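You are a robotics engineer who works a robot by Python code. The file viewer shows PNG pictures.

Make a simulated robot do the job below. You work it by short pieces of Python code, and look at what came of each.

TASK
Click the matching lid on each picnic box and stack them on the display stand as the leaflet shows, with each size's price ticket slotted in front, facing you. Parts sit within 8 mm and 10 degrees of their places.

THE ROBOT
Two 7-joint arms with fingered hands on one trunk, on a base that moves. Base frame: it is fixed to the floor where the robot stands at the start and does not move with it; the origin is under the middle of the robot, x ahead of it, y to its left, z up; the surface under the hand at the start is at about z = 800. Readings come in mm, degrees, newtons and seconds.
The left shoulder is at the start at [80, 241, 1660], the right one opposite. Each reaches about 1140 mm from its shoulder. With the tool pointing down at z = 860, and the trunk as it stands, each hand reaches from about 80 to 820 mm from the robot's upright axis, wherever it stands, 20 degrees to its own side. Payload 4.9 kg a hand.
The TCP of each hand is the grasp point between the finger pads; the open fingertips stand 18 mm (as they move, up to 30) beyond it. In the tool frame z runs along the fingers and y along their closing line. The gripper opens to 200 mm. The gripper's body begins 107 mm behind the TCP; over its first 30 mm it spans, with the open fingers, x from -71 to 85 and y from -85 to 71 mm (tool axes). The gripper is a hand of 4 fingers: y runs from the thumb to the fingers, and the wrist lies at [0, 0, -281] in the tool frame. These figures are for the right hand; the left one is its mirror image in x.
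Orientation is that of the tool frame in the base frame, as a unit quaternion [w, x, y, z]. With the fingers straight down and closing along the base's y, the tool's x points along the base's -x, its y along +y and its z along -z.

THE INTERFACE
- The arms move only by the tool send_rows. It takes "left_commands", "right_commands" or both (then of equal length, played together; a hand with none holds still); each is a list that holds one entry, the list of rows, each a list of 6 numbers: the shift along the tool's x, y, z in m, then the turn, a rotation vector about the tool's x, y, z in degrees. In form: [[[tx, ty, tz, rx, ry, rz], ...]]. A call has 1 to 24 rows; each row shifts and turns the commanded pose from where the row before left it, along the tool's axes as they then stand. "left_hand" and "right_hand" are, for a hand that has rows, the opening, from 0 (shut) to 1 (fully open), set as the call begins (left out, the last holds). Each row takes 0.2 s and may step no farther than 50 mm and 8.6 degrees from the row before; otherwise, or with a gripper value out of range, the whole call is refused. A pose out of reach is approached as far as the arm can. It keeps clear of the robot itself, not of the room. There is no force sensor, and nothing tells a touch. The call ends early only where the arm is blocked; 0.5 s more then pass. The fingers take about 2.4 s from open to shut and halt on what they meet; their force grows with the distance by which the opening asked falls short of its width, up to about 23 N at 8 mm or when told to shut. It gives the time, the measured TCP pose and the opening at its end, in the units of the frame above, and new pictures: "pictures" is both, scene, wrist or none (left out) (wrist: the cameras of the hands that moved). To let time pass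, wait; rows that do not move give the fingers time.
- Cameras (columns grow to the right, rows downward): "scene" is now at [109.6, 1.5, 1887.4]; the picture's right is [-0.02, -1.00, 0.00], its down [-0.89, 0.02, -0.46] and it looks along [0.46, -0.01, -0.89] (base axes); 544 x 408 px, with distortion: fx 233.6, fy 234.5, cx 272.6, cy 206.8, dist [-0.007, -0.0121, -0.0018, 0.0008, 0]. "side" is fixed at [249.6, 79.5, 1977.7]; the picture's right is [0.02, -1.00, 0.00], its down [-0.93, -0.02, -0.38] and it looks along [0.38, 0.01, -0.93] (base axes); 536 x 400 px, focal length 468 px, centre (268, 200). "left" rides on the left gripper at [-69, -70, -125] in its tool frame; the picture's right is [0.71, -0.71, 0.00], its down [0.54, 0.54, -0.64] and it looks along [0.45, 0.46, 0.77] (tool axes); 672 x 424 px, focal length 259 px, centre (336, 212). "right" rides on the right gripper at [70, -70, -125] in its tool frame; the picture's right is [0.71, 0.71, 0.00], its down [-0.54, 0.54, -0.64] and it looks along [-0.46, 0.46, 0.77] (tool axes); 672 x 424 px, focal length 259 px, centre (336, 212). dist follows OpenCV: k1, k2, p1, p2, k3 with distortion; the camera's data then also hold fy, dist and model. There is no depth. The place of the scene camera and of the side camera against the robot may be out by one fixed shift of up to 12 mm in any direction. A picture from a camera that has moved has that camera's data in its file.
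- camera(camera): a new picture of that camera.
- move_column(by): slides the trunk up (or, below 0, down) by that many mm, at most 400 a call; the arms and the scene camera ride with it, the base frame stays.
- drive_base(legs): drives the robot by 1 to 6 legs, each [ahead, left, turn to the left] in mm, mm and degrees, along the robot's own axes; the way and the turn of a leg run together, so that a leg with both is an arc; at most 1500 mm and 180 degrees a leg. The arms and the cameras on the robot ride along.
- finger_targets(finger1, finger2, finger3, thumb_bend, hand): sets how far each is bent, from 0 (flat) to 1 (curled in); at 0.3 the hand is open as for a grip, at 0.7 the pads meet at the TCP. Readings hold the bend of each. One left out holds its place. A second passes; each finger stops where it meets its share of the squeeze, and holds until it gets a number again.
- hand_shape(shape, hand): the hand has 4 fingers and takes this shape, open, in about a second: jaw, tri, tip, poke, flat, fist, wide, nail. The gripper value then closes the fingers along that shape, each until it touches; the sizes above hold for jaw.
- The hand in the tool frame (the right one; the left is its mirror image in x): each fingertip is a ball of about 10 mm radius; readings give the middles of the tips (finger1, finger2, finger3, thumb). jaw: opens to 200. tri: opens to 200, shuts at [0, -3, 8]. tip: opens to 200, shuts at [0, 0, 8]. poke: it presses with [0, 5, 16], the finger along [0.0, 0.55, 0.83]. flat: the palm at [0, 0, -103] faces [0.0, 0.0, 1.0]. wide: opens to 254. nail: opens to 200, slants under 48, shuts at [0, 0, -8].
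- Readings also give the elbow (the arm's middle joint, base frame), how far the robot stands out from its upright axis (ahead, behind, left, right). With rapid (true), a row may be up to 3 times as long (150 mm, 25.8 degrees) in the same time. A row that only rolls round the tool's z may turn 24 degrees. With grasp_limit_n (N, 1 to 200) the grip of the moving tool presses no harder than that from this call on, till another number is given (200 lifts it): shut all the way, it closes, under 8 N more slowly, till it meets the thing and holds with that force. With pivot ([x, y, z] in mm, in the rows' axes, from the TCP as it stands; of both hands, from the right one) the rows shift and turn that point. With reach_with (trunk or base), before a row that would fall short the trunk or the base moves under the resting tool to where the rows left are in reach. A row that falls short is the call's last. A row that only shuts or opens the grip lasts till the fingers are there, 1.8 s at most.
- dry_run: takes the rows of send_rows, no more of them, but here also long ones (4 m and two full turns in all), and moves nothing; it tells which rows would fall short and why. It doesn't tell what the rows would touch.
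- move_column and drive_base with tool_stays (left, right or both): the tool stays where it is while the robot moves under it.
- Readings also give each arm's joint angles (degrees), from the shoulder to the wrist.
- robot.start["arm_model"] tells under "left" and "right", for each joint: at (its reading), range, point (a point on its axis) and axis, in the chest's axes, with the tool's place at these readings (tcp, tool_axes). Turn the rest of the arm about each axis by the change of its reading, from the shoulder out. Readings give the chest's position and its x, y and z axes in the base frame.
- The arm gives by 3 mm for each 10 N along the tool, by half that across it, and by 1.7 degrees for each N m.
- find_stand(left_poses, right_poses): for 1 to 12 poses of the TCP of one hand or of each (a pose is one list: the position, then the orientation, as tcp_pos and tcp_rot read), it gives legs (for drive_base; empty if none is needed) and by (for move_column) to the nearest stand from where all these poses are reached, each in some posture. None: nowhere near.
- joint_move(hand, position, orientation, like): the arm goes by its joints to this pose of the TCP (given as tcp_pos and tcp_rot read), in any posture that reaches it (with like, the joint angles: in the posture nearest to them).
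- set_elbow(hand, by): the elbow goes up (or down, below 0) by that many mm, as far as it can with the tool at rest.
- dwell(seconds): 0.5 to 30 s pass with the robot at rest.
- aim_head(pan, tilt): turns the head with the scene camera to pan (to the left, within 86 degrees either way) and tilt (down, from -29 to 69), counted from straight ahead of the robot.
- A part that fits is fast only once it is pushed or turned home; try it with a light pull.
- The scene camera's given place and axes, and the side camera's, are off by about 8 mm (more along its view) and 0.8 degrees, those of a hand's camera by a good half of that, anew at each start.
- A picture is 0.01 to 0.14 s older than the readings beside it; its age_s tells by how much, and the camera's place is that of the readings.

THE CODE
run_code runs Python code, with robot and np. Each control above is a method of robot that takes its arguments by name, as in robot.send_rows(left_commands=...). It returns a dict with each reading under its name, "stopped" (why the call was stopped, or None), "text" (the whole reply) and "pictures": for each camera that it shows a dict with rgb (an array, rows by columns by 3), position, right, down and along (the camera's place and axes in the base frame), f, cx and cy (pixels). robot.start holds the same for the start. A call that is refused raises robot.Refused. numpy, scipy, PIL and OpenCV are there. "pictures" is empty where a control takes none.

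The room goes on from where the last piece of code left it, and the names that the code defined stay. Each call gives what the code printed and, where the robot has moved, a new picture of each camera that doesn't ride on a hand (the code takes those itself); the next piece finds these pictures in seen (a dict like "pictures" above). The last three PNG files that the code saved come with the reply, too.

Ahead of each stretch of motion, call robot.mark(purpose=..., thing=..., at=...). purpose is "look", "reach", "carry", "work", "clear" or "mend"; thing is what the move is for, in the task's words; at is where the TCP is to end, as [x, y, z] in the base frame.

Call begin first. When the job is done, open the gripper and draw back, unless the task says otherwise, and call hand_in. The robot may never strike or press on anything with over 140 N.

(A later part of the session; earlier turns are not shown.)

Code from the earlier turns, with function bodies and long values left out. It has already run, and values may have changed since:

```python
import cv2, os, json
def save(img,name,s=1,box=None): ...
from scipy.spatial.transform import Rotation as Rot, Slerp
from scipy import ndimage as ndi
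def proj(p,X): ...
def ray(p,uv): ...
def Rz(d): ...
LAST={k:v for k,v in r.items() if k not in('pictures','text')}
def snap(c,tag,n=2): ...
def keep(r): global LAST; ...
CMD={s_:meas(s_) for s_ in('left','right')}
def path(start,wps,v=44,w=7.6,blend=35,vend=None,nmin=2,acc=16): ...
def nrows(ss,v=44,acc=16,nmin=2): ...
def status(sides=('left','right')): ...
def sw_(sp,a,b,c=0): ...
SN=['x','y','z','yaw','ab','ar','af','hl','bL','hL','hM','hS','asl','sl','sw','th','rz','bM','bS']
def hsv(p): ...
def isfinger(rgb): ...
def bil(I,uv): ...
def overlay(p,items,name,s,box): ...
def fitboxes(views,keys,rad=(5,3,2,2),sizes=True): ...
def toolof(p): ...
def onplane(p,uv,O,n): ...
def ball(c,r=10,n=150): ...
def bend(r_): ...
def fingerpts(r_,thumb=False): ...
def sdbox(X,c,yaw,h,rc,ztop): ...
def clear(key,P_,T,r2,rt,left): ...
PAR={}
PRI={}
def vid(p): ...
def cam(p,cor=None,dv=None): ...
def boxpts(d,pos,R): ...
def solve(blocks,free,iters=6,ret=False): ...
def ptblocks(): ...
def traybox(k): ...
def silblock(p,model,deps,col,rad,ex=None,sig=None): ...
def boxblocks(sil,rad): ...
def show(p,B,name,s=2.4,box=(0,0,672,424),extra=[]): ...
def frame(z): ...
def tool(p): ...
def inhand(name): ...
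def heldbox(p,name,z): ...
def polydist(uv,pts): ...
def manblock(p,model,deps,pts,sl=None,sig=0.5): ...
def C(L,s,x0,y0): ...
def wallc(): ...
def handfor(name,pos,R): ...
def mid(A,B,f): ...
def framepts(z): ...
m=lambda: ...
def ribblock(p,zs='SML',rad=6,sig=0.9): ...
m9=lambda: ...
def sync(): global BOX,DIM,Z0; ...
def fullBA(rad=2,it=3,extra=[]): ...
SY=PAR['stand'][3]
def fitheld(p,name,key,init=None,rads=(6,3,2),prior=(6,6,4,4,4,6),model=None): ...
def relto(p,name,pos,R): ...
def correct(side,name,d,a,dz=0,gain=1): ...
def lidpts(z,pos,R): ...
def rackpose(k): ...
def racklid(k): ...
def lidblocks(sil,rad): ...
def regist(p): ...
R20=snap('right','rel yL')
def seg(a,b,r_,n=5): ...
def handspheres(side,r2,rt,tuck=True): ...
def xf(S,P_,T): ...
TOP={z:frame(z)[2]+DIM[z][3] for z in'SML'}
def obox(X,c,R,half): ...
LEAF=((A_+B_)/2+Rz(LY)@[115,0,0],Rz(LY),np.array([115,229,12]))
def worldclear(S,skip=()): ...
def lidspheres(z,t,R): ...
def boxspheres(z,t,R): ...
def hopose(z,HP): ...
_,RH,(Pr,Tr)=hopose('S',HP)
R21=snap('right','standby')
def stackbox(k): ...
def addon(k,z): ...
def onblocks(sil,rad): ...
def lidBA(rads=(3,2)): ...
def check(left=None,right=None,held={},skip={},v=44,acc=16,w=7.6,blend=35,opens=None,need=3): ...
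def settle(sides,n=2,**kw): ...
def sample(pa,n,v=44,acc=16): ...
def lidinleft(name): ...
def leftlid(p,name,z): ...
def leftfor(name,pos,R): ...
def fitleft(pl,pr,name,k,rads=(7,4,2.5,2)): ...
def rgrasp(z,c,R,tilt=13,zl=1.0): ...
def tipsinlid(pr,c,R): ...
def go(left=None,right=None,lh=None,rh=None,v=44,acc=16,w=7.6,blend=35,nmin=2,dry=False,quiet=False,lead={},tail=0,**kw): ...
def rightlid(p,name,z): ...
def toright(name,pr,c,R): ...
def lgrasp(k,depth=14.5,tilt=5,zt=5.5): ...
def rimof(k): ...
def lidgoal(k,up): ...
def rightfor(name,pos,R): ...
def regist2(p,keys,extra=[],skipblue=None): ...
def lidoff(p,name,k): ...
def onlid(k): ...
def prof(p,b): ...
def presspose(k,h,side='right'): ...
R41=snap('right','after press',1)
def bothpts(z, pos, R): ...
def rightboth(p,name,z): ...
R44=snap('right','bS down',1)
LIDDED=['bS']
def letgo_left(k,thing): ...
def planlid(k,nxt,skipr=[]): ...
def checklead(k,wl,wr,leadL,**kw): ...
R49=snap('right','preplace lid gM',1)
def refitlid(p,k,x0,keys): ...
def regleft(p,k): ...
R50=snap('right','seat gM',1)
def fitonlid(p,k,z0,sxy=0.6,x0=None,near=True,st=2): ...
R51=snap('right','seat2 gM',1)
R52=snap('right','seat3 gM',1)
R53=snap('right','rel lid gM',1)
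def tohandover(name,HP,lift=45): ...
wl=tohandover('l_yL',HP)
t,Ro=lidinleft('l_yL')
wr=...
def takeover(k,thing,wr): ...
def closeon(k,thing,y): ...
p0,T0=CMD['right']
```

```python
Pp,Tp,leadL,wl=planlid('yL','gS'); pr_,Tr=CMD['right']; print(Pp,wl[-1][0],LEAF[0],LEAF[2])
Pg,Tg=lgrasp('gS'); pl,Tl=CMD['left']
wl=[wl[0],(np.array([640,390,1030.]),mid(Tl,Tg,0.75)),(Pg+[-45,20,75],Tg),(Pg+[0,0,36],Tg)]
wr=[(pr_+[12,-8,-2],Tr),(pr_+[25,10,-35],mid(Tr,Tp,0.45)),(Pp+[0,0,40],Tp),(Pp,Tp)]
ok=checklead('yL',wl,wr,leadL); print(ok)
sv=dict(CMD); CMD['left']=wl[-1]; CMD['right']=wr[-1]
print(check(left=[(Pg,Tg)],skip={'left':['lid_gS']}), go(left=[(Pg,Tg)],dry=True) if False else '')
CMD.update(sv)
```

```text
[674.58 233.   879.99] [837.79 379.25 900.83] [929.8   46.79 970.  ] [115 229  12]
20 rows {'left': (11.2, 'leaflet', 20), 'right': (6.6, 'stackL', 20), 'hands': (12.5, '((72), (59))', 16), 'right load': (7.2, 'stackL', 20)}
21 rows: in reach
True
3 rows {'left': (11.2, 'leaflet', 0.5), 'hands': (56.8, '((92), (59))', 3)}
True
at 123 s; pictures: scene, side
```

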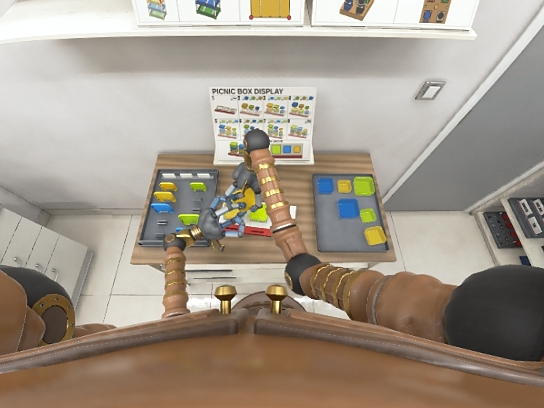

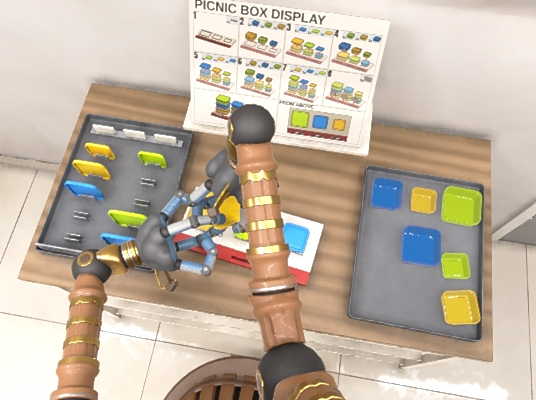

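```python
def loadclear(k,wl,wr,leadL):
    t,Ro=inhand('r_'+k); LS=lidspheres(k[1],t,Ro)
    pa=path(leadL[0],wl,44,7.6,25); pb=path(CMD['right'],wr,44,7.6,25); n=max(nrows(pa[0]),nrows(pb[0])); out=[]
    for A,B_ in zip(sample(pa,n),sample(pb,n)):
        a=xf(handspheres('left',19,24),*A); b=xf(LS,*B_); out.append((np.linalg.norm(a[:,None,:3]-b[None,:,:3],axis=2)-a[:,None,3]-b[None,:,3]).min())
    print('lid to left hand',np.round(out)); return min(out)
wl=[wl[0],(np.array([630,410,1030.]),mid(Tl,Tg,0.75)),(Pg+[-45,40,72],Tg)]
ok=checklead('yL',wl,wr,leadL) and loadclear('yL',wl,wr,leadL)>4
if ok:
    robot.mark(purpose='carry',thing='yellow large lid',at=(Pp-[0,0,13]).round().tolist())
    go(left=wl,right=wr,lead={'left':leadL},blend=25,tail=2)
    R55=snap('right','preplace lid yL',1); L55=snap('left','near gS',1)
    B=regist2(R55,[]) if ribblock(R55) else []
    X0=PAR['r_yL'].copy(); bh=refitlid(R55,'yL',X0,None); d,a=lidoff(R55,'r_yL','yL')
    show(R55,B+[bh],'a.png',2.2,extra=[('line',framepts('L')),('hull',stackbox('yL')),('hull',onlid('gM'))])
    save(R55['rgb'],'b.png',6,(210,50,450,290)); save(L55['rgb'],'c.png',2)
```

```text
18 rows {'left': (45.7, 'lid_bL', 2), 'right': (6.6, 'stackL', 18), 'hands': (16.3, '((8), (52))', 0.5), 'right load': (7.2, 'stackL', 18)}
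19 rows: in reach
lid to left hand [  4.  31.  49.  58.  69.  80.  92. 103. 112. 122. 133. 143. 148. 130. 120. 121. 124. 128.]
left t 127.2 pos [794.2 419.5 936.4] err [ 1.41  0.25 -0.43] rot err [ 0.21 -0.14 -0.26] w 46.3 fingers bend [0.75, 0.66, 0.75, 0.63] 
   tips [[-34.7, -0.3, -37.7], [-0.1, 19.7, 8.4], [34.2, -0.2, -39.1], [-0.1, -24.6, 6.2]] q [6.1, 23.0, 6.9, 73.5, -4.1, -100.8, -13.2] chest z 1609.1
right t 127.2 pos [676.  235.  876.4] err [ 1.42  2.   -3.59] rot err [-0.28  0.26  0.11] w 63.7 fingers bend [0.75, 0.48, 0.75, 0.52] 
   tips [[34.9, 0.0, -38.6], [1.0, 63.3, 10.0], [-34.7, 0.3, -38.9], [-0.3, -52.3, 7.5]] q [-59.0, 22.5, 36.4, 69.6, -3.7, -80.6, 32.4] chest z 1609.1
r_yL [  0.6    3.88  10.72   1.16 -12.07  -0.48] change [-0.32 -0.3  -0.15  0.15 -0.09 -0.07] 157 0.04
lid - rim [ 1.66  1.26 10.03] [-0.3   0.26  0.17] tool-cmd [ 2.08  1.53 -2.53]
at 127 s; pictures: scene, side, a.png, b.png, c.png
```

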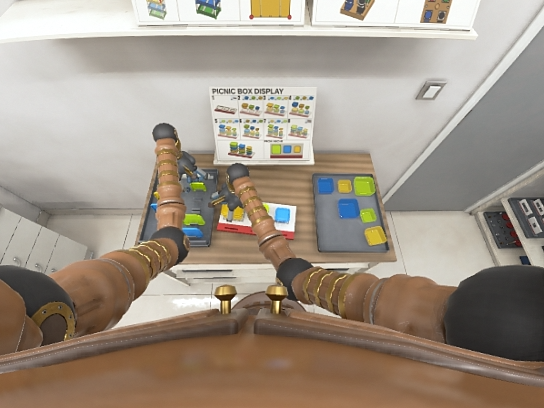

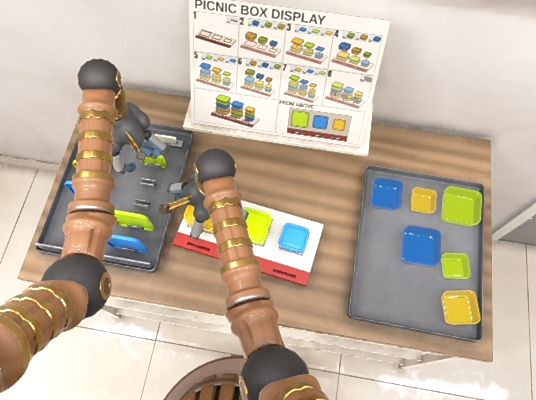

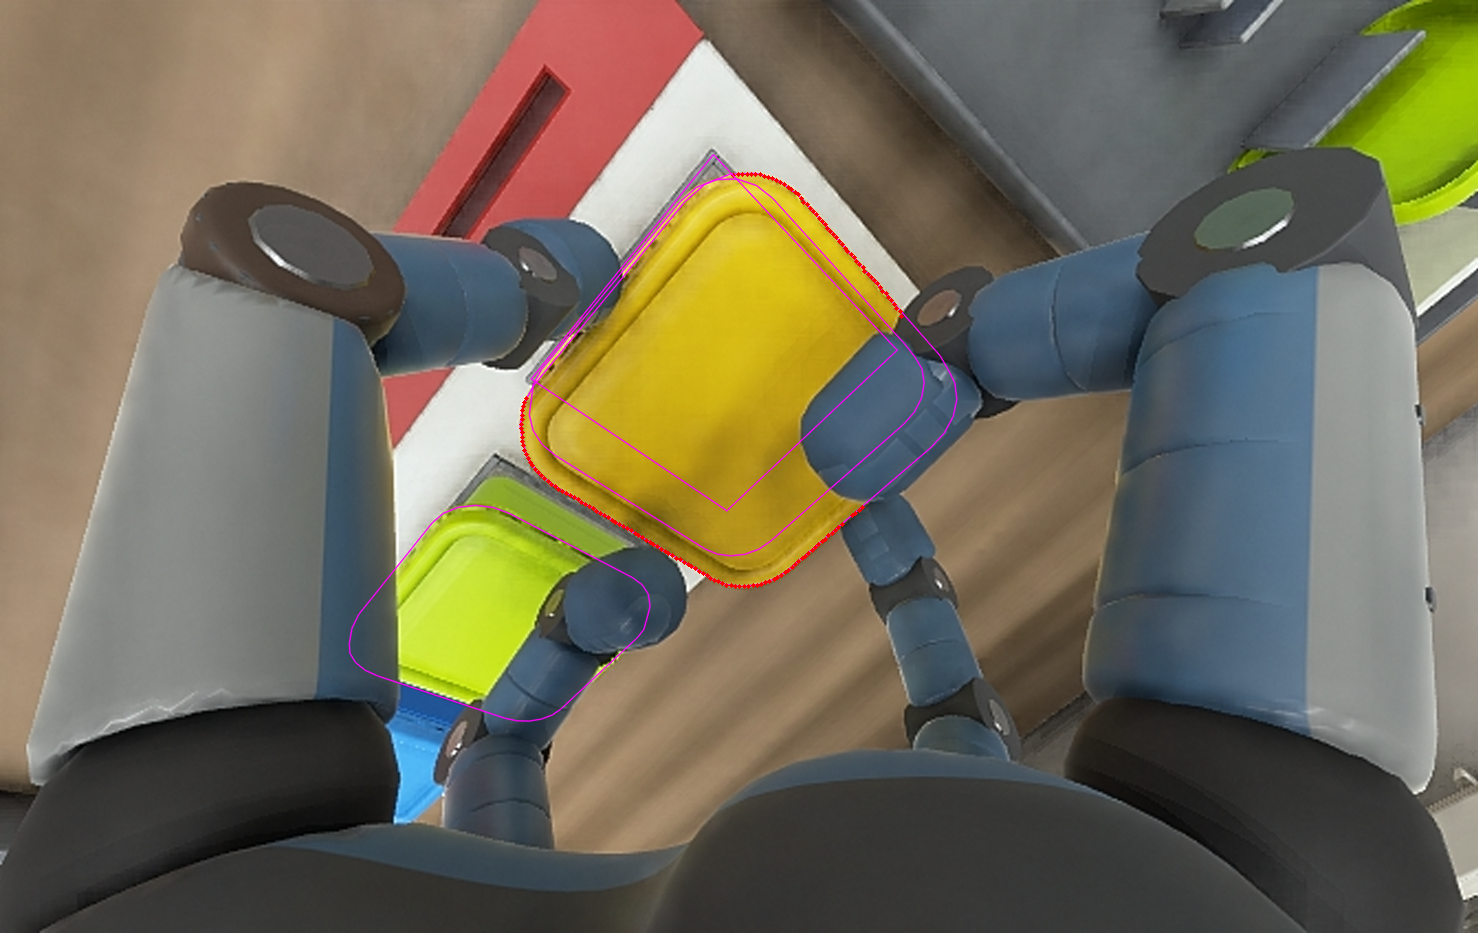

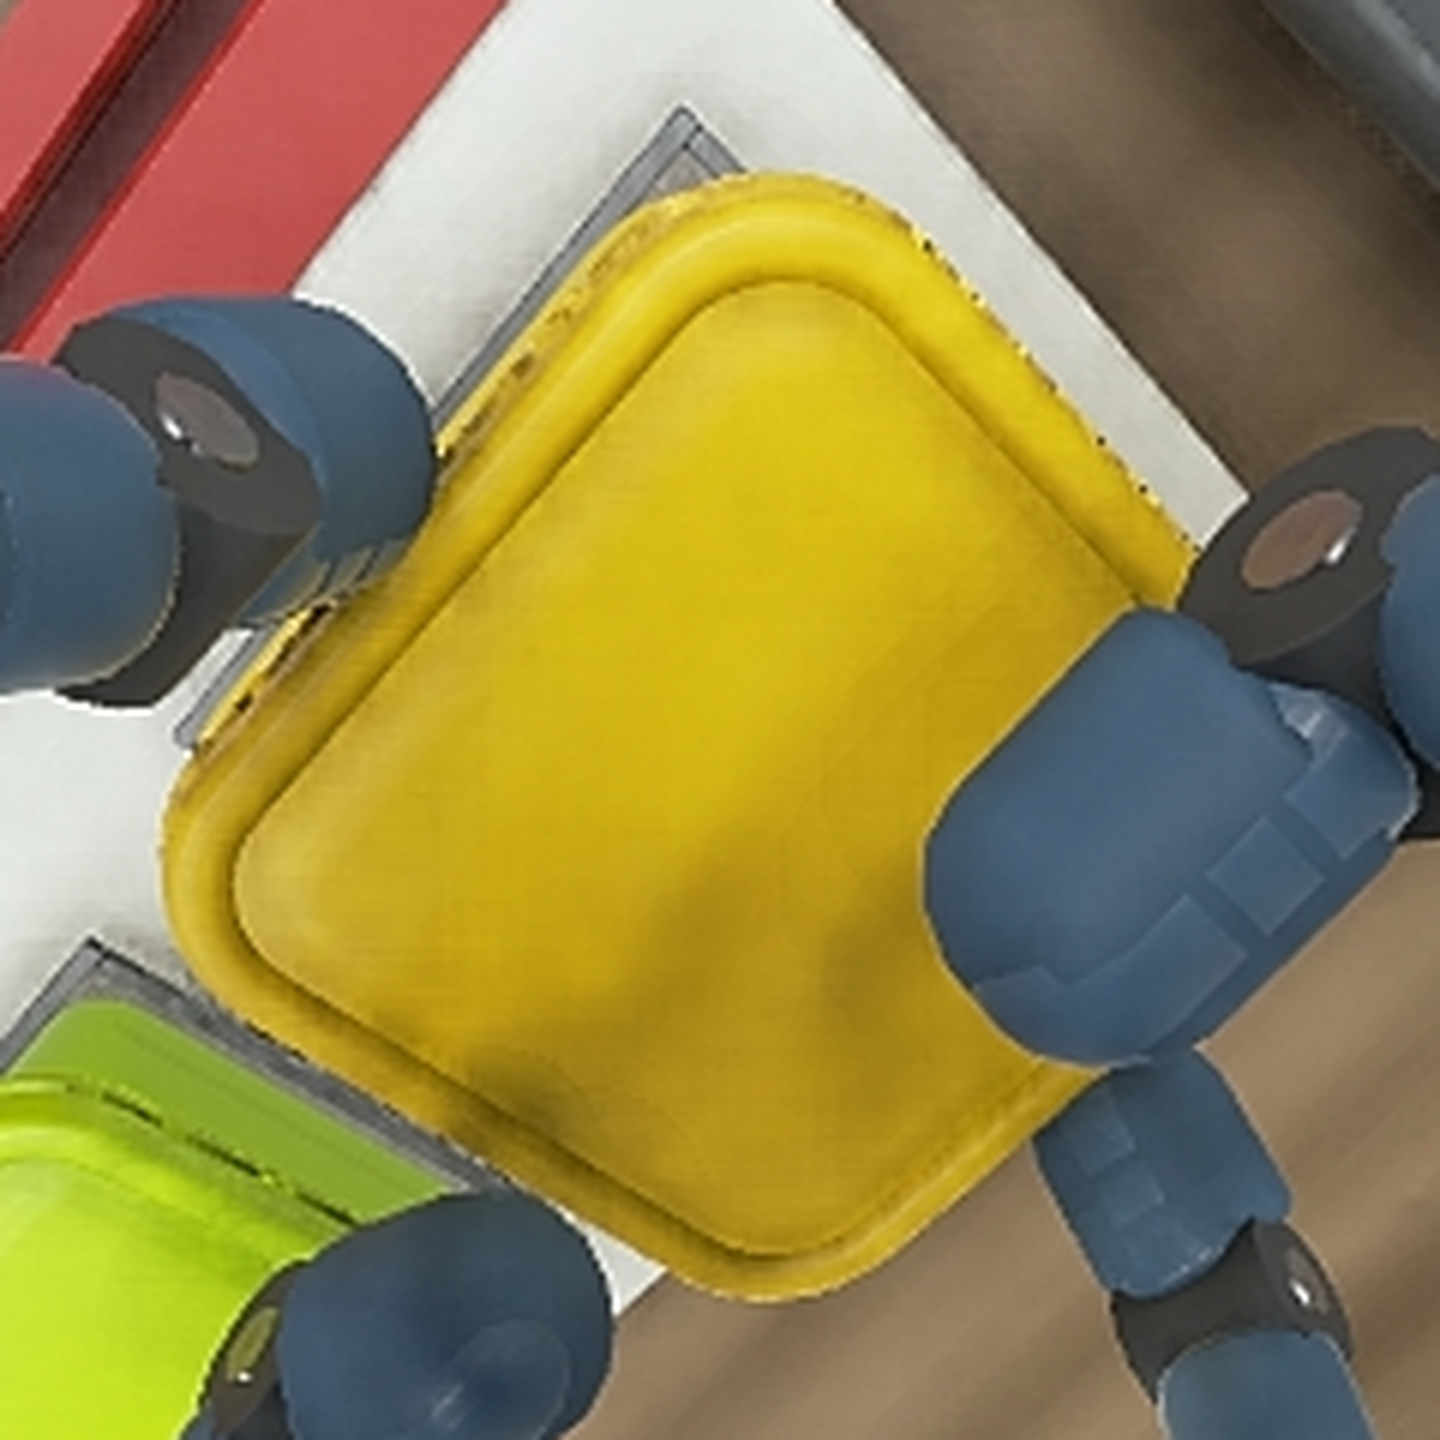

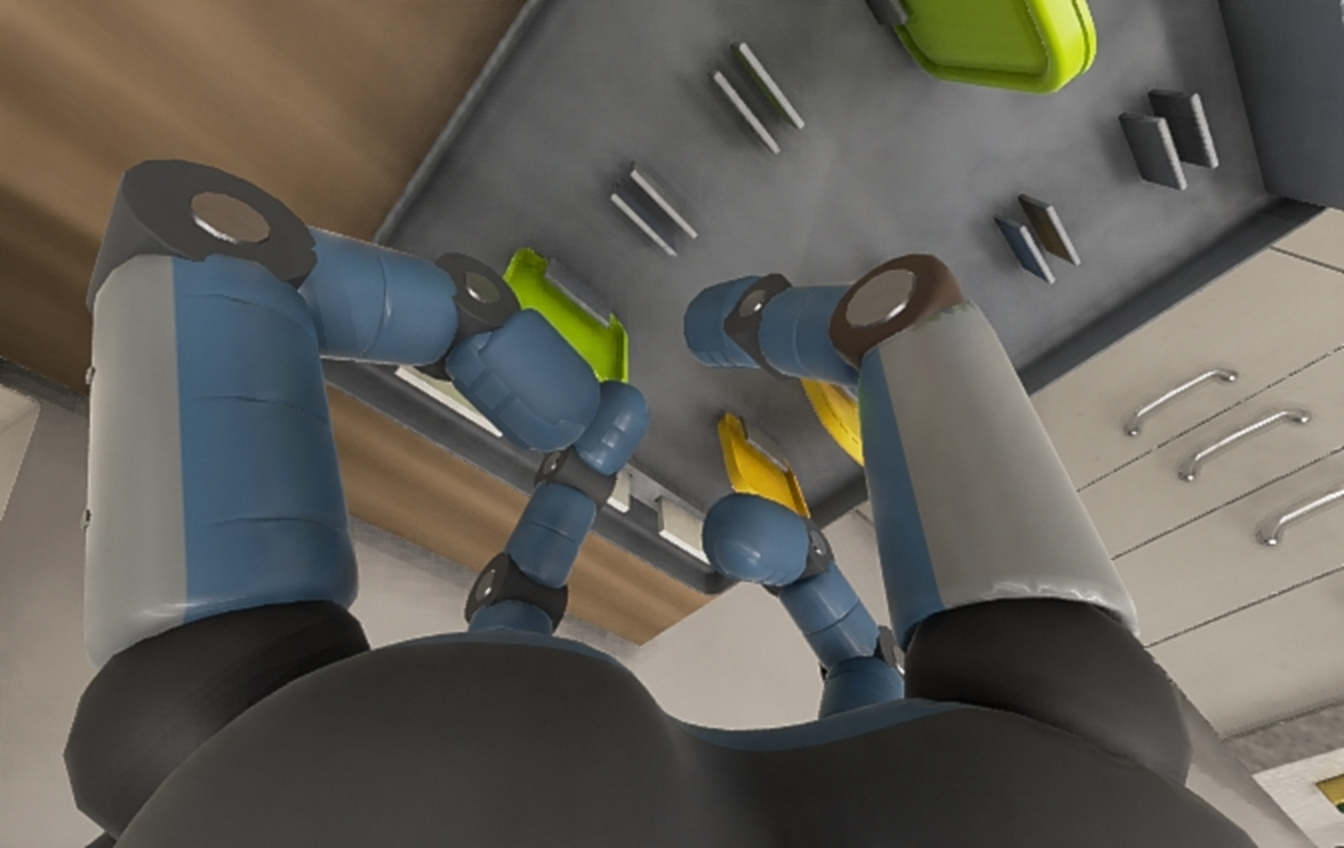

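```python
def HSV(rgb): return cv2.cvtColor(np.clip(rgb,0,255).astype(np.float32).reshape(1,-1,3)/255,cv2.COLOR_RGB2HSV)[0].T
def isred(c): h,s,v=HSV(c); return ((h<10)|(h>345))&(s>0.42)&(v>0.45)
def iswhite(c): h,s,v=HSV(c); return (s<0.13)&(v>0.66)
def istable(c): h,s,v=HSV(c); return (h>18)&(h<42)&(s>0.22)&(s<0.6)&(v>0.28)
def lineedges(p,A,B_,inward,f,cin,cout,rad,n=60):
    c=cam(p); X=A+np.linspace(0.02,0.98,n)[:,None]*(B_-A); X=X[(X-c['position'])@c['along']>30]
    if len(X)<2: return np.zeros((0,2))
    U=proj(c,X); t=U[-1]-U[0]; t/=np.linalg.norm(t); N=np.array([t[1],-t[0]])
    if ((proj(c,X+inward)-U)@N).mean()>0: N=-N
    Hh,Ww=p['rgb'].shape[:2]; U=U[(U[:,0]>8)&(U[:,0]<Ww-8)&(U[:,1]>8)&(U[:,1]<Hh-8)]
    if len(U)==0: return np.zeros((0,2))
    I=p['rgb'].astype(np.float32); o=np.arange(-rad-1,rad+1.01,0.2); F=bil(f(I),U[:,None]+o[None,:,None]*N)
    G=-ndi.gaussian_filter1d(F,3,axis=1,order=1)*5; G[:,:5]=0; G[:,-5:]=0; j=G.argmax(1); g=G.max(1); E=U+o[j][:,None]*N
    ok=(g>12)&(j>5)&(j<len(o)-6)&cin(bil(I,(E-2.5*N)[None])[0])&cout(bil(I,(E+2.5*N)[None])[0]); return E[ok]
def standlines(p):
    d=dict(zip(SN,PAR['stand'])); sp=PAR['stand']; q=(cam(p)['position']-sp[:3])@Rz(sp[3]); lo=-d['th']
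    W=lambda a,b,c:sw_(sp,a,b,c)[0]; ea,eb=Rz(sp[3])[:,0],Rz(sp[3])[:,1]; hl=d['hl']
    fw=lambda I:I.min(2); fr=lambda I:I[...,0]-2*I[...,1]+I[...,2]*0.6; L=[]
    L.append((W(d['ar'],-hl,0),W(d['ar'],hl,0),ea,lambda I:I[...,1],iswhite,isred))
    if q[0]<d['ab']-5: L.append((W(d['ab'],-hl,0),W(d['ab'],hl,0),-ea,fw,iswhite,istable))
    if q[0]>d['af']+5: L.append((W(d['af'],-hl,d['rz']),W(d['af'],hl,d['rz']),ea,fr,isred,istable))
    for sg in(1,-1):
        if q[1]*sg<hl-3:
            L.append((W(d['ar'],sg*hl,0),W(d['ab'],sg*hl,0),-sg*eb,fw,iswhite,istable)); L.append((W(d['af'],sg*hl,d['rz']),W(d['ar'],sg*hl,d['rz']),-sg*eb,fr,isred,istable))
        elif q[1]*sg>hl+3: L.append((W(d['ar'],sg*hl,lo),W(d['ab'],sg*hl,lo),-sg*eb,fw,iswhite,istable))
    return L
def standblock(p,rad=3,sig=1.0):
    L=standlines(p); Es=[lineedges(p,*l,rad,n=int(np.linalg.norm(l[1]-l[0])/5)+4) for l in L]
    idx=np.concatenate([[i]*len(E) for i,E in enumerate(Es)]).astype(int)
    if len(idx)<4: return None
    e=np.vstack(Es); sp=PAR['stand']; AB=np.array([[(l[0]-sp[:3])@Rz(sp[3]),(l[1]-sp[:3])@Rz(sp[3])] for l in L])
    def fn():
        c=cam(p); sp=PAR['stand']; X=AB@Rz(sp[3]).T+sp[:3]-c['position']; N=np.cross(X[:,0],X[:,1]); N/=np.linalg.norm(N,axis=1)[:,None]
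        return (ray(c,e)*N[idx]).sum(1)*p['f']/sig
    fn.e=e; fn.p=p; fn.model=lambda:framepts('S')[:3]*0+frame('S')+np.eye(3)*0.1; fn.idx=idx
    return (fn,['cor_'+p['cam'],vid(p)],1.0)
for p in(R41,R44,R49,R52,R53,R55):
    b=standblock(p); r_=b[0](); print(p['tag'],[(int(i),int((b[0].idx==i).sum()),float(r_[b[0].idx==i].mean().round(2))) for i in np.unique(b[0].idx)])
show(R55,[b],'a.png',2.2)
```

```text
after press [(0, 16, -0.05), (1, 16, 0.07), (2, 15, -0.65), (5, 9, -0.32)]
bS down [(0, 9, -1.73), (5, 12, -0.12), (6, 1, 0.86)]
preplace lid gM [(0, 15, -0.93), (1, 3, -0.26), (2, 13, -1.52)]
seat3 gM [(0, 13, 0.3), (1, 3, -0.39), (2, 10, -0.0)]
rel lid gM [(0, 16, -0.87), (1, 7, -0.38), (2, 10, -1.52)]
preplace lid yL [(0, 19, -0.08), (1, 2, -0.1), (2, 15, -0.42), (3, 24, 0.49), (4, 2, 0.15)]
at 127 s; pictures: a.png
```

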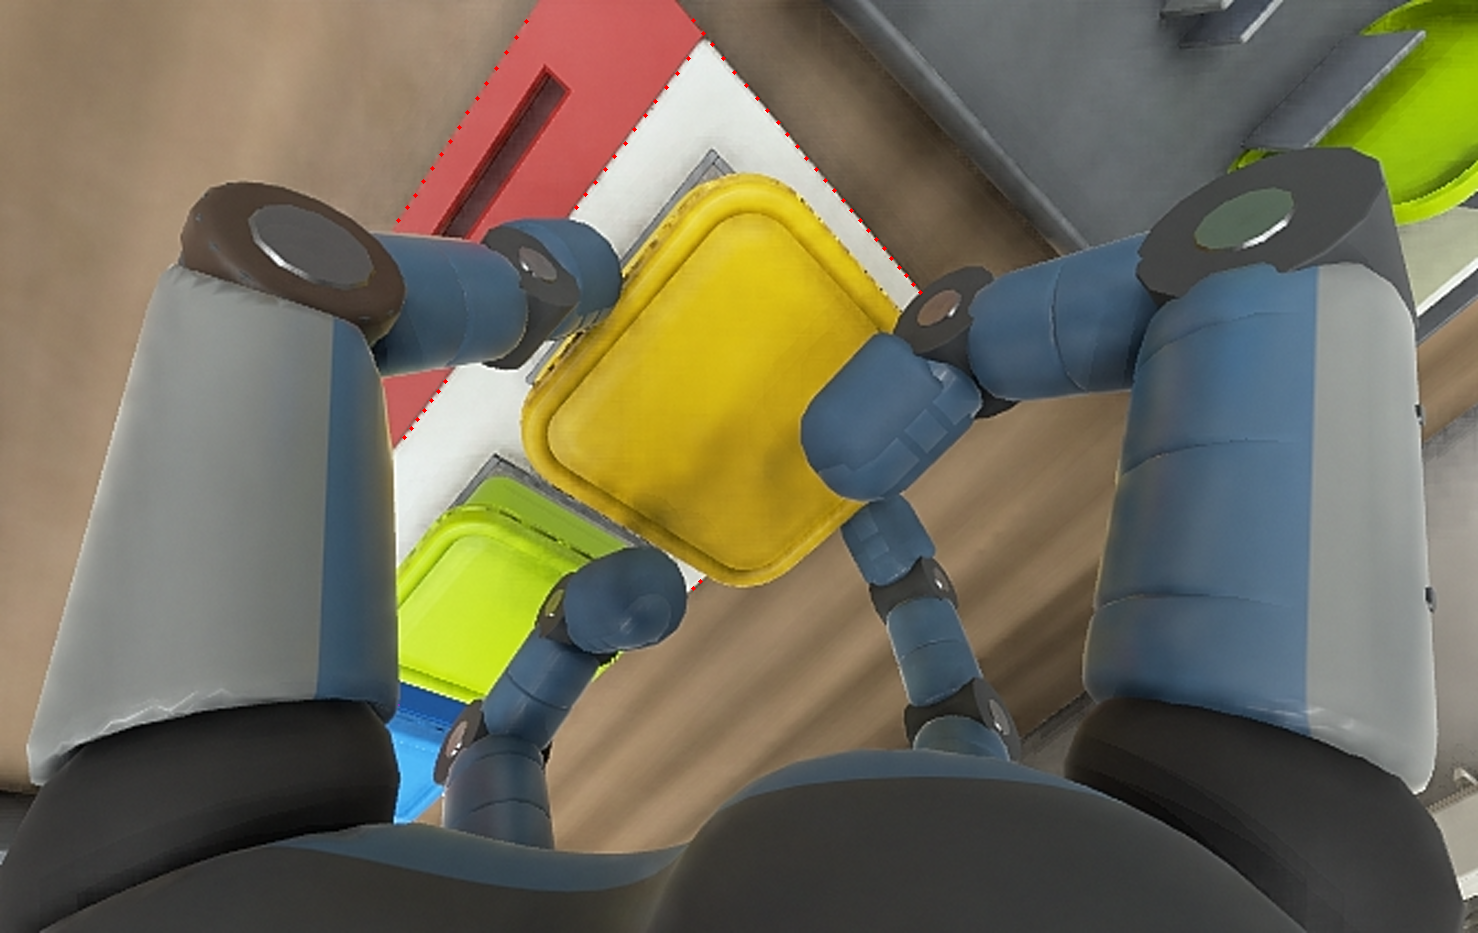

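```python
def regist2(p,keys=[],extra=[],lids=[],quiet=False):
    for rad in(4,2.5):
        B=[b for b in[standblock(p,rad),ribblock(p,rad=rad-0.5)]+onblocks([(p,k) for k in keys],rad-0.5)+[silblock(p,lambda k=k:onlid(k),['ol_'+k],k[0],rad-0.5) for k in lids] if b]+extra
        if not B: print('no landmarks'); return B
        sd=solve(B,[vid(p)],4)
    if not quiet: print('dv',PAR[vid(p)],'+-',sd[vid(p)][:3],[(len(b[0].e),float(np.median(np.abs(b[0]())).round(2))) for b in B])
    return B
VV=[R20,R21,R49,R50,R51,R52,R53]
for rad in(3,2):
    B=onblocks([(p,'yL') for p in VV],rad)+[b for p in VV for b in(standblock(p,rad+1),ribblock(p,rad=rad)) if b]
    sd=solve(B,['on_yL']+[vid(p) for p in VV],4)
print(PAR['on_yL'],sd['on_yL'],PAR['on_yL']-np.r_[frame('L'),SY])
for p in VV: print(p['tag'],PAR[vid(p)])
regist2(R53,['yL']); fitonlid(R53,'gM',0,sxy=3,near=False); PAR['on_gM'][:2]=PAR['ol_gM'][:2]; PAR['on_gM'][3]=PAR['ol_gM'][3]
regist2(R44,[]); fitonlid(R44,'bS',0,sxy=3,near=False); PAR['on_bS'][:2]=PAR['ol_bS'][:2]
for k in('bS','gM','yL'): print(k,PAR['on_'+k]-np.r_[frame(k[1]),SY])
ex=[manblock(R55,lambda:stackbox('yL'),[],C([(200,742),(240,685),(285,632),(450,425),(520,345),(580,265),(640,208),(690,183)],6,210,50))]
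B=regist2(R55,[],extra=ex); d,a=lidoff(R55,'r_yL','yL'); print(ex[0][0]())
```

```text
[679.83 235.43 817.05 -17.27] [0.12 0.1  0.18 0.08] [-1.81  2.89  0.19 -0.15]
rel yL [ 0.7   0.29 -0.98  0.04  0.02 -0.02]
standby [ 0.57  0.39 -0.18 -0.02 -0.01  0.03]
preplace lid gM [ 1.27 -0.02  0.01 -0.01 -0.11  0.07]
seat gM [ 0.92 -1.64 -0.68 -0.07 -0.09  0.02]
seat2 gM [ 0.6  -1.04 -0.44 -0.04 -0.07  0.05]
seat3 gM [ 0.07 -0.93  0.33 -0.04 -0.03  0.  ]
rel lid gM [ 0.65 -0.57 -1.3  -0.03 -0.03  0.06]
dv [ 0.32 -1.57 -1.25 -0.07 -0.03  0.04] +- [0.25 0.24 0.24] [(32, 0.09), (12, 1.64), (131, 0.47)]
lid on box gM [ 0.26 -0.8   0.32  0.64  0.08  0.15] +- [0.1  0.07 0.28 0.17 0.55 0.31] 184 0.22
dv [ 0.53 -0.78  0.21 -0.05 -0.03  0.02] +- [0.27 0.44 0.52] [(35, 0.26)]
lid on box bS [ 0.95 -0.02  0.18  0.27  0.04 -0.09] +- [0.24 0.25 0.55 0.52 0.79 0.56] 103 0.03
bS [-1.77  1.63  0.06  0.14]
gM [-3.52  1.65 -0.3   0.67]
yL [-1.81  2.89  0.19 -0.15]
dv [-0.01  0.29 -0.52  0.02 -0.04 -0.01] +- [0.25 0.27 0.47] [(61, 0.2), (8, 0.54)]
lid - rim [1.68 1.15 9.07] [-0.25  0.19 -0.09] tool-cmd [ 2.21  2.2  -3.56]
[-0.23 -0.86 -1.28 -0.14 -1.31  0.1  -0.07  1.38]
at 127 s; pictures: none, as the robot has not moved
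```

```python
p0,T0=CMD['right']
robot.mark(purpose='carry',thing='yellow large lid',at=(p0+[-1,-1,-10]).round().tolist())
go(right=[(p0+[-1.0,-0.8,-4.0],T0)],acc=3,tail=1)
R56=snap('right','over rim yL',1)
B=regist2(R56,[]); bh=refitlid(R56,'yL',PAR['r_yL'].copy(),None); d,a=lidoff(R56,'r_yL','yL')
show(R56,B+[bh],'a.png',6,(210,50,450,290),extra=[('line',framepts('L')),('hull',stackbox('yL'))])
```

```text
right t 128.0 pos [674.4 235.1 874.8] err [ 0.82  2.9  -1.19] rot err [-0.28  0.26  0.11] w 63.7 fingers bend [0.75, 0.48, 0.75, 0.52] 
   tips [[34.9, 0.0, -38.6], [1.0, 63.3, 10.0], [-34.7, 0.3, -38.9], [-0.3, -52.3, 7.5]] q [-59.0, 22.3, 36.4, 69.5, -3.6, -80.3, 32.3] chest z 1609.1
dv [-0.1  -0.46 -0.41 -0.02  0.01 -0.01] +- [0.27 0.29 0.55] [(61, 0.11)]
r_yL [  1.19   3.8   10.55   1.04 -12.15  -0.53] change [ 0.6  -0.08 -0.17 -0.12 -0.08 -0.05] 150 0.17
lid - rim [ 0.77 -0.36  6.91] [-0.45  0.16 -0.02] tool-cmd [ 2.22  0.95 -1.99]
at 128 s; pictures: scene, side, a.png
```

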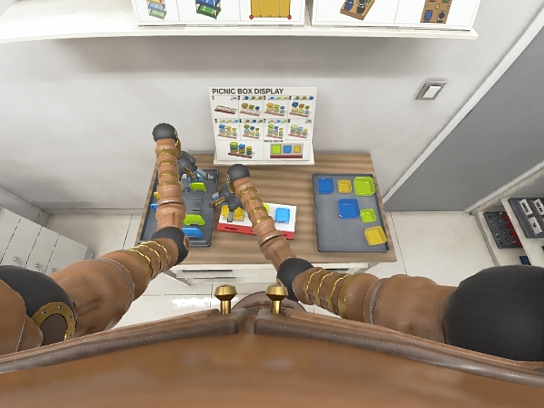

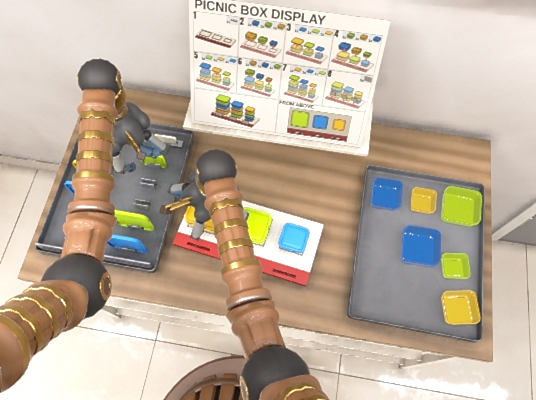

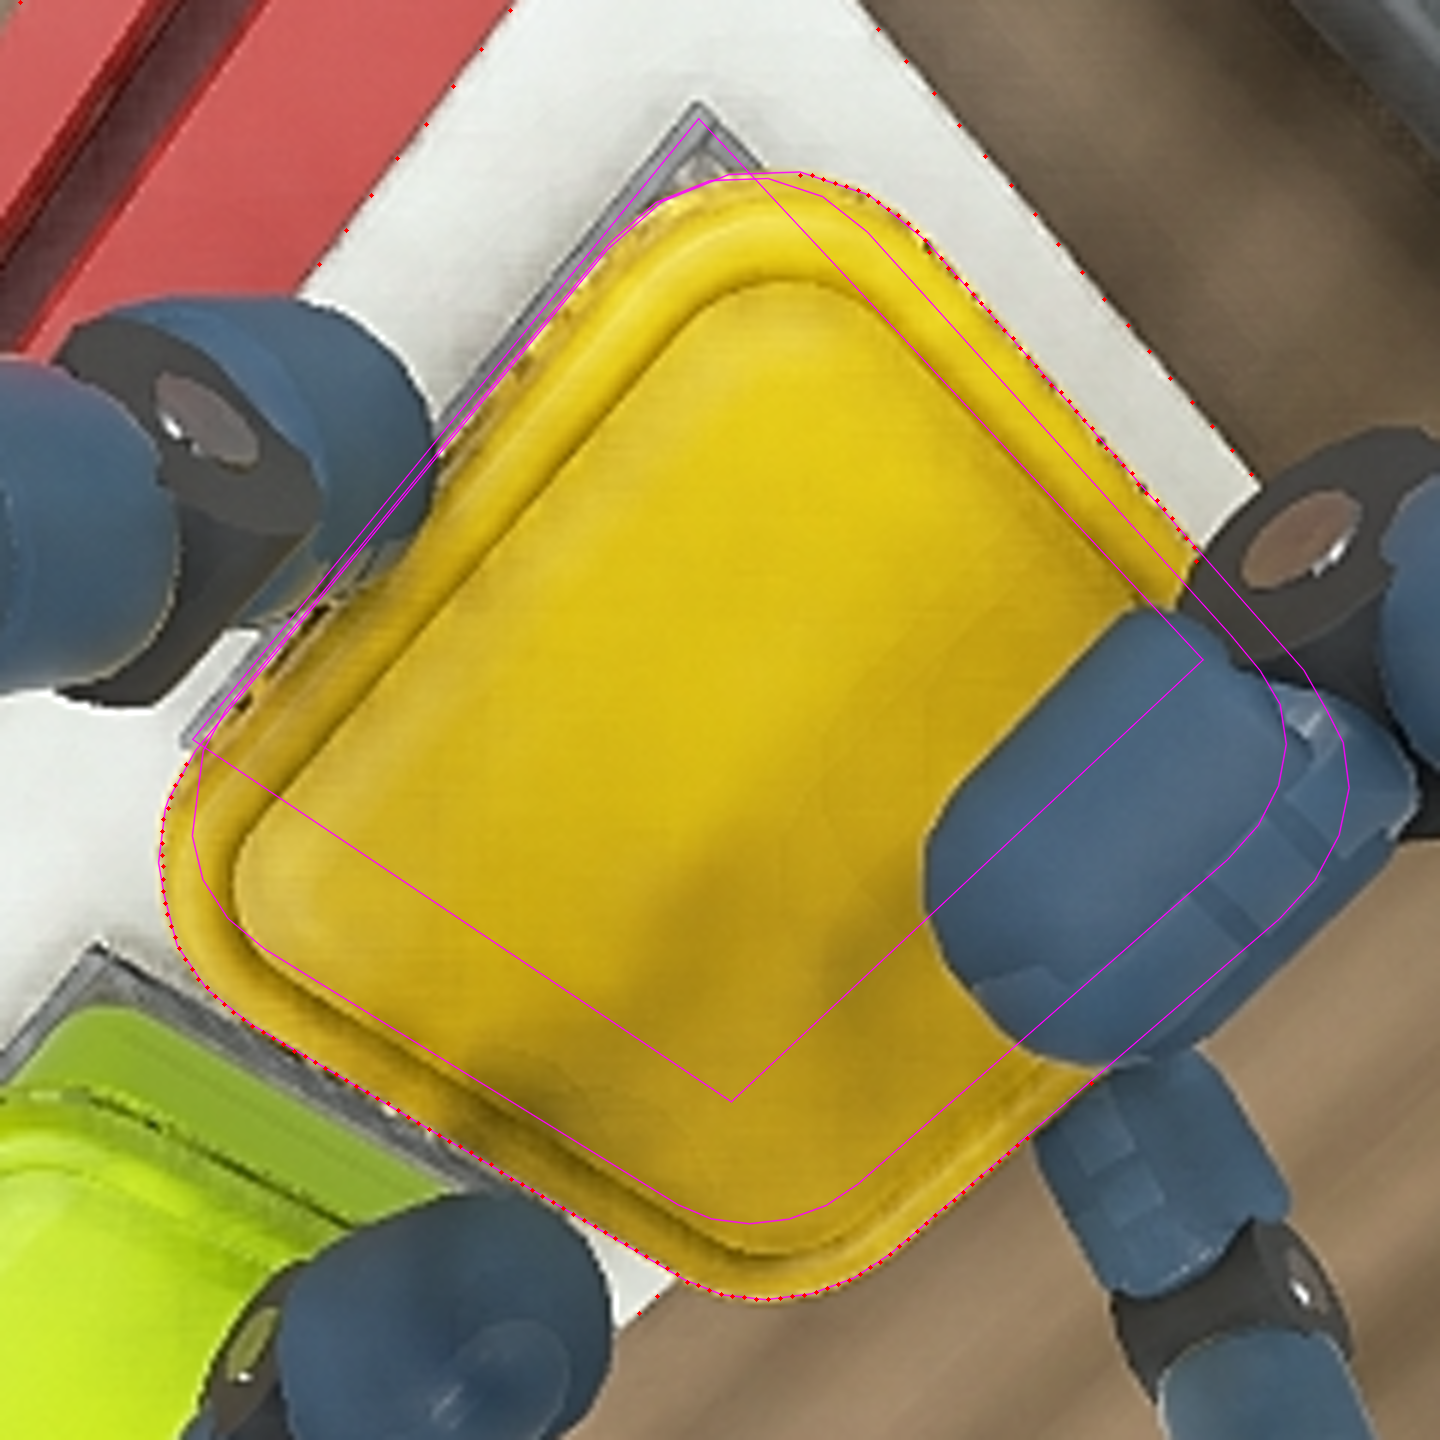

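```python
p0,T0=CMD['right']
go(right=[(p0+[-0.6,0.25,-7.5],T0)],acc=3,tail=1)
R57=snap('right','seat yL',1)
B=regist2(R57,[]); b=fitonlid(R57,'yL',0,sxy=3,near=False); _=tipsinlid(R57,PAR['ol_yL'][:3],Rz(SY-90))
show(R57,B+[b],'a.png',5,(210,50,450,290),extra=[('line',framepts('L')),('hull',stackbox('yL'))])
```

```text
right t 128.9 pos [671.6 234.8 867. ] err [-1.38  2.35 -1.49] rot err [-0.28  0.26  0.11] w 63.3 fingers bend [0.75, 0.48, 0.75, 0.52] 
   tips [[34.9, 0.0, -38.6], [1.0, 63.3, 10.0], [-34.7, 0.3, -38.9], [-0.3, -52.3, 7.5]] q [-59.0, 22.1, 36.3, 68.7, -3.5, -79.5, 32.4] chest z 1609.2
dv [ 1.14 -0.81 -0.31 -0.05 -0.07  0.03] +- [0.27 0.28 0.5 ] [(63, 0.14)]
lid on box yL [-1.22 -0.03  0.86 -0.14 -0.19  0.13] +- [0.09 0.08 0.33 0.14 0.56 0.31] 207 0.2
lid in right [ 1.16  2.52 10.15] [  1.13 -11.69  -0.7 ] tips in lid [array([ 1.05, 60.76,  1.23]), array([  1.19, -54.87,   1.29])]
at 129 s; pictures: scene, side, a.png
```

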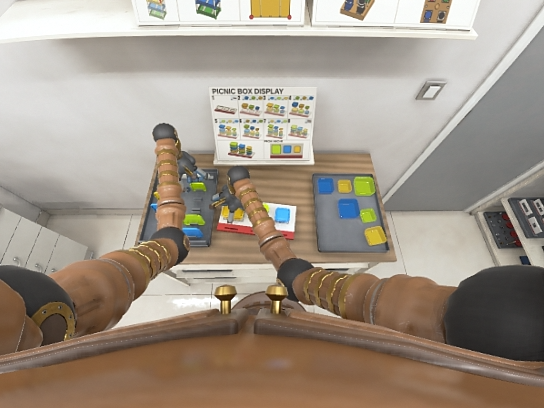

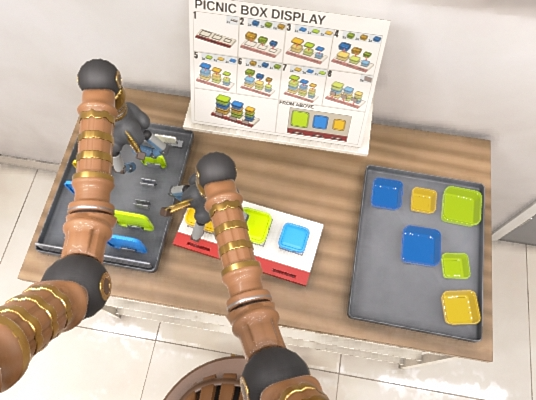

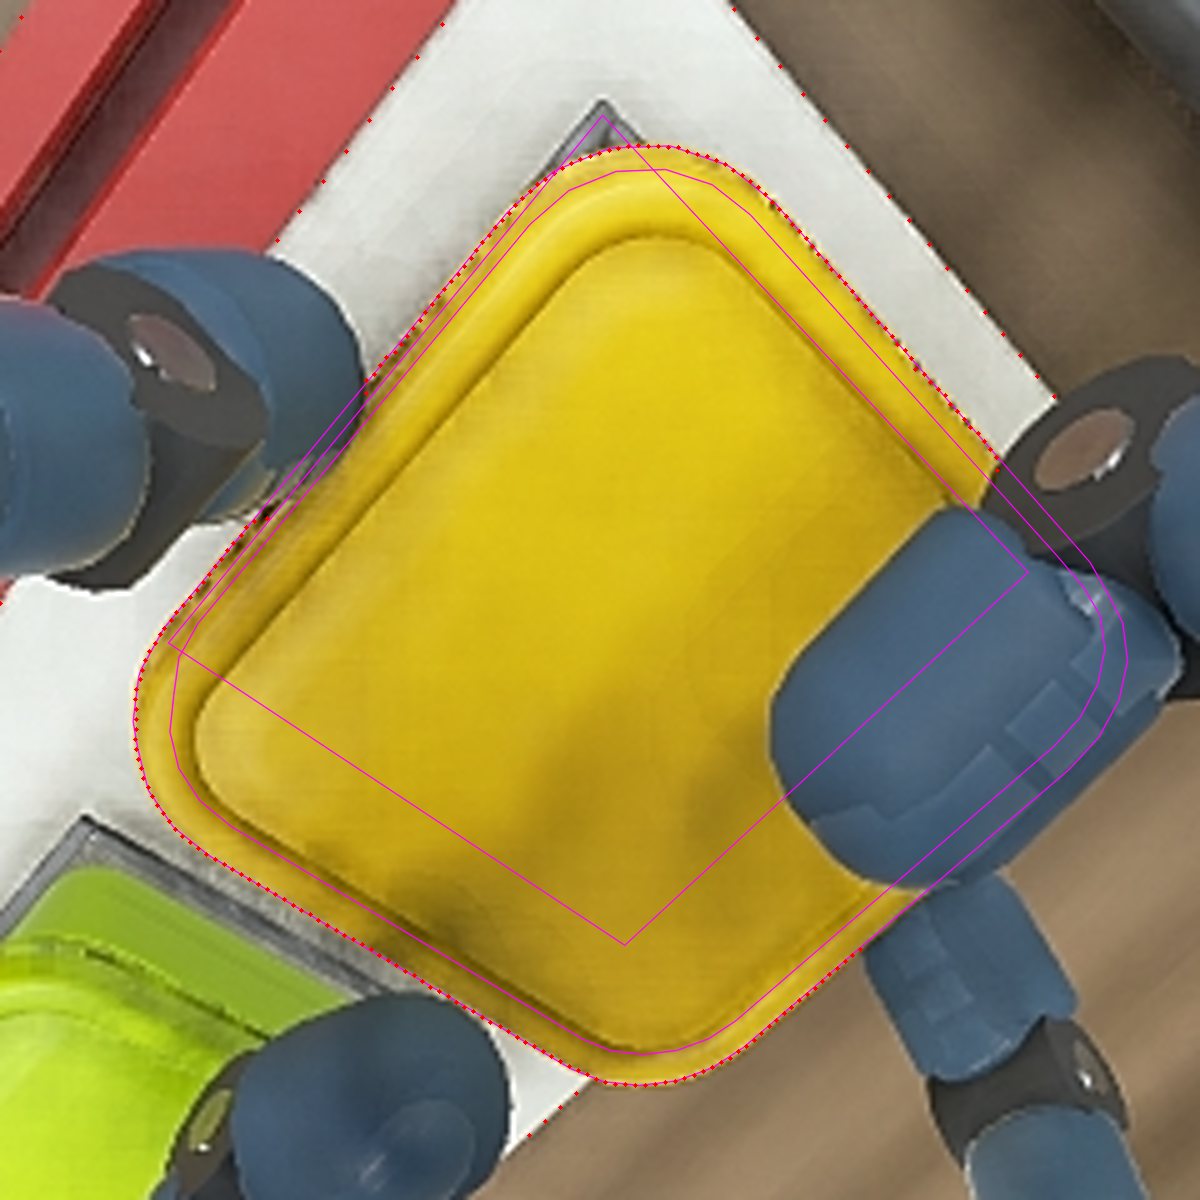

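```python
p0,T0=CMD['right']
go(right=[(p0+[2.2,-2.0,-0.8],T0)],acc=2)
robot.mark(purpose='clear',thing='yellow large lid',at=(p0+[0,0,25]).round().tolist())
keep(robot.finger_targets(finger2=bend(68),thumb_bend=bend(60),hand='right')); status(['right'])
R58=snap('right','rel lid yL',1)
B=regist2(R58,[]); b=fitonlid(R58,'yL',0,sxy=3,near=False); _=tipsinlid(R58,PAR['ol_yL'][:3],Rz(SY-90))
show(R58,B+[b],'a.png',5,(210,50,450,290),extra=[('line',framepts('L'))])
def adopt(k):
    PAR['on_'+k][:2]=PAR['ol_'+k][:2]; PAR['on_'+k][3]=PAR['ol_'+k][3]; PRI['on_'+k]=(PAR['on_'+k].copy(),np.array([2,2,.3,2.]))
    print(k,'off its frame by',PAR['on_'+k]-np.r_[frame(k[1]),SY])
adopt('yL'); LIDDED.append('yL'); TOP['L']=rimof('yL')[0][2]+4
```

```text
right t 129.7 pos [676.7 232.9 866.6] err [ 1.52  2.45 -1.09] rot err [-0.15  0.06  0.26] w 63.3 fingers bend [0.75, 0.48, 0.75, 0.52] 
   tips [[34.9, 0.0, -38.6], [1.0, 63.3, 10.0], [-34.7, 0.3, -38.9], [-0.3, -52.3, 7.5]] q [-58.4, 22.5, 36.3, 68.1, -3.6, -79.2, 31.9] chest z 1609.1
right t 130.5 pos [676.2 231.9 866.4] err [ 1.02  1.45 -1.29] rot err [-0.24  0.01  0.09] w 68.7 fingers bend [0.75, 0.46, 0.75, 0.49] 
   tips [[34.9, 0.0, -38.6], [1.1, 70.7, 8.8], [-34.7, 0.3, -38.9], [0.5, -60.3, 8.2]] q [-58.4, 22.5, 36.3, 68.0, -3.7, -79.1, 32.0] chest z 1609.1
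dv [ 0.16 -0.62 -0.41 -0.04 -0.01 -0.01] +- [0.27 0.28 0.52] [(62, 0.15)]
lid on box yL [ 1.96 -1.71  0.09  0.31  0.21 -0.12] +- [0.21 0.16 0.31 0.24 0.61 0.35] 148 0.19
lid in right [2.16 3.21 8.83] [  0.92 -11.71  -0.67] tips in lid [array([ 1.93, 67.47,  0.81]), array([  0.91, -63.52,  -0.66])]
yL off its frame by [0.15 1.17 0.19 0.16]
at 131 s; pictures: scene, side, a.png
```

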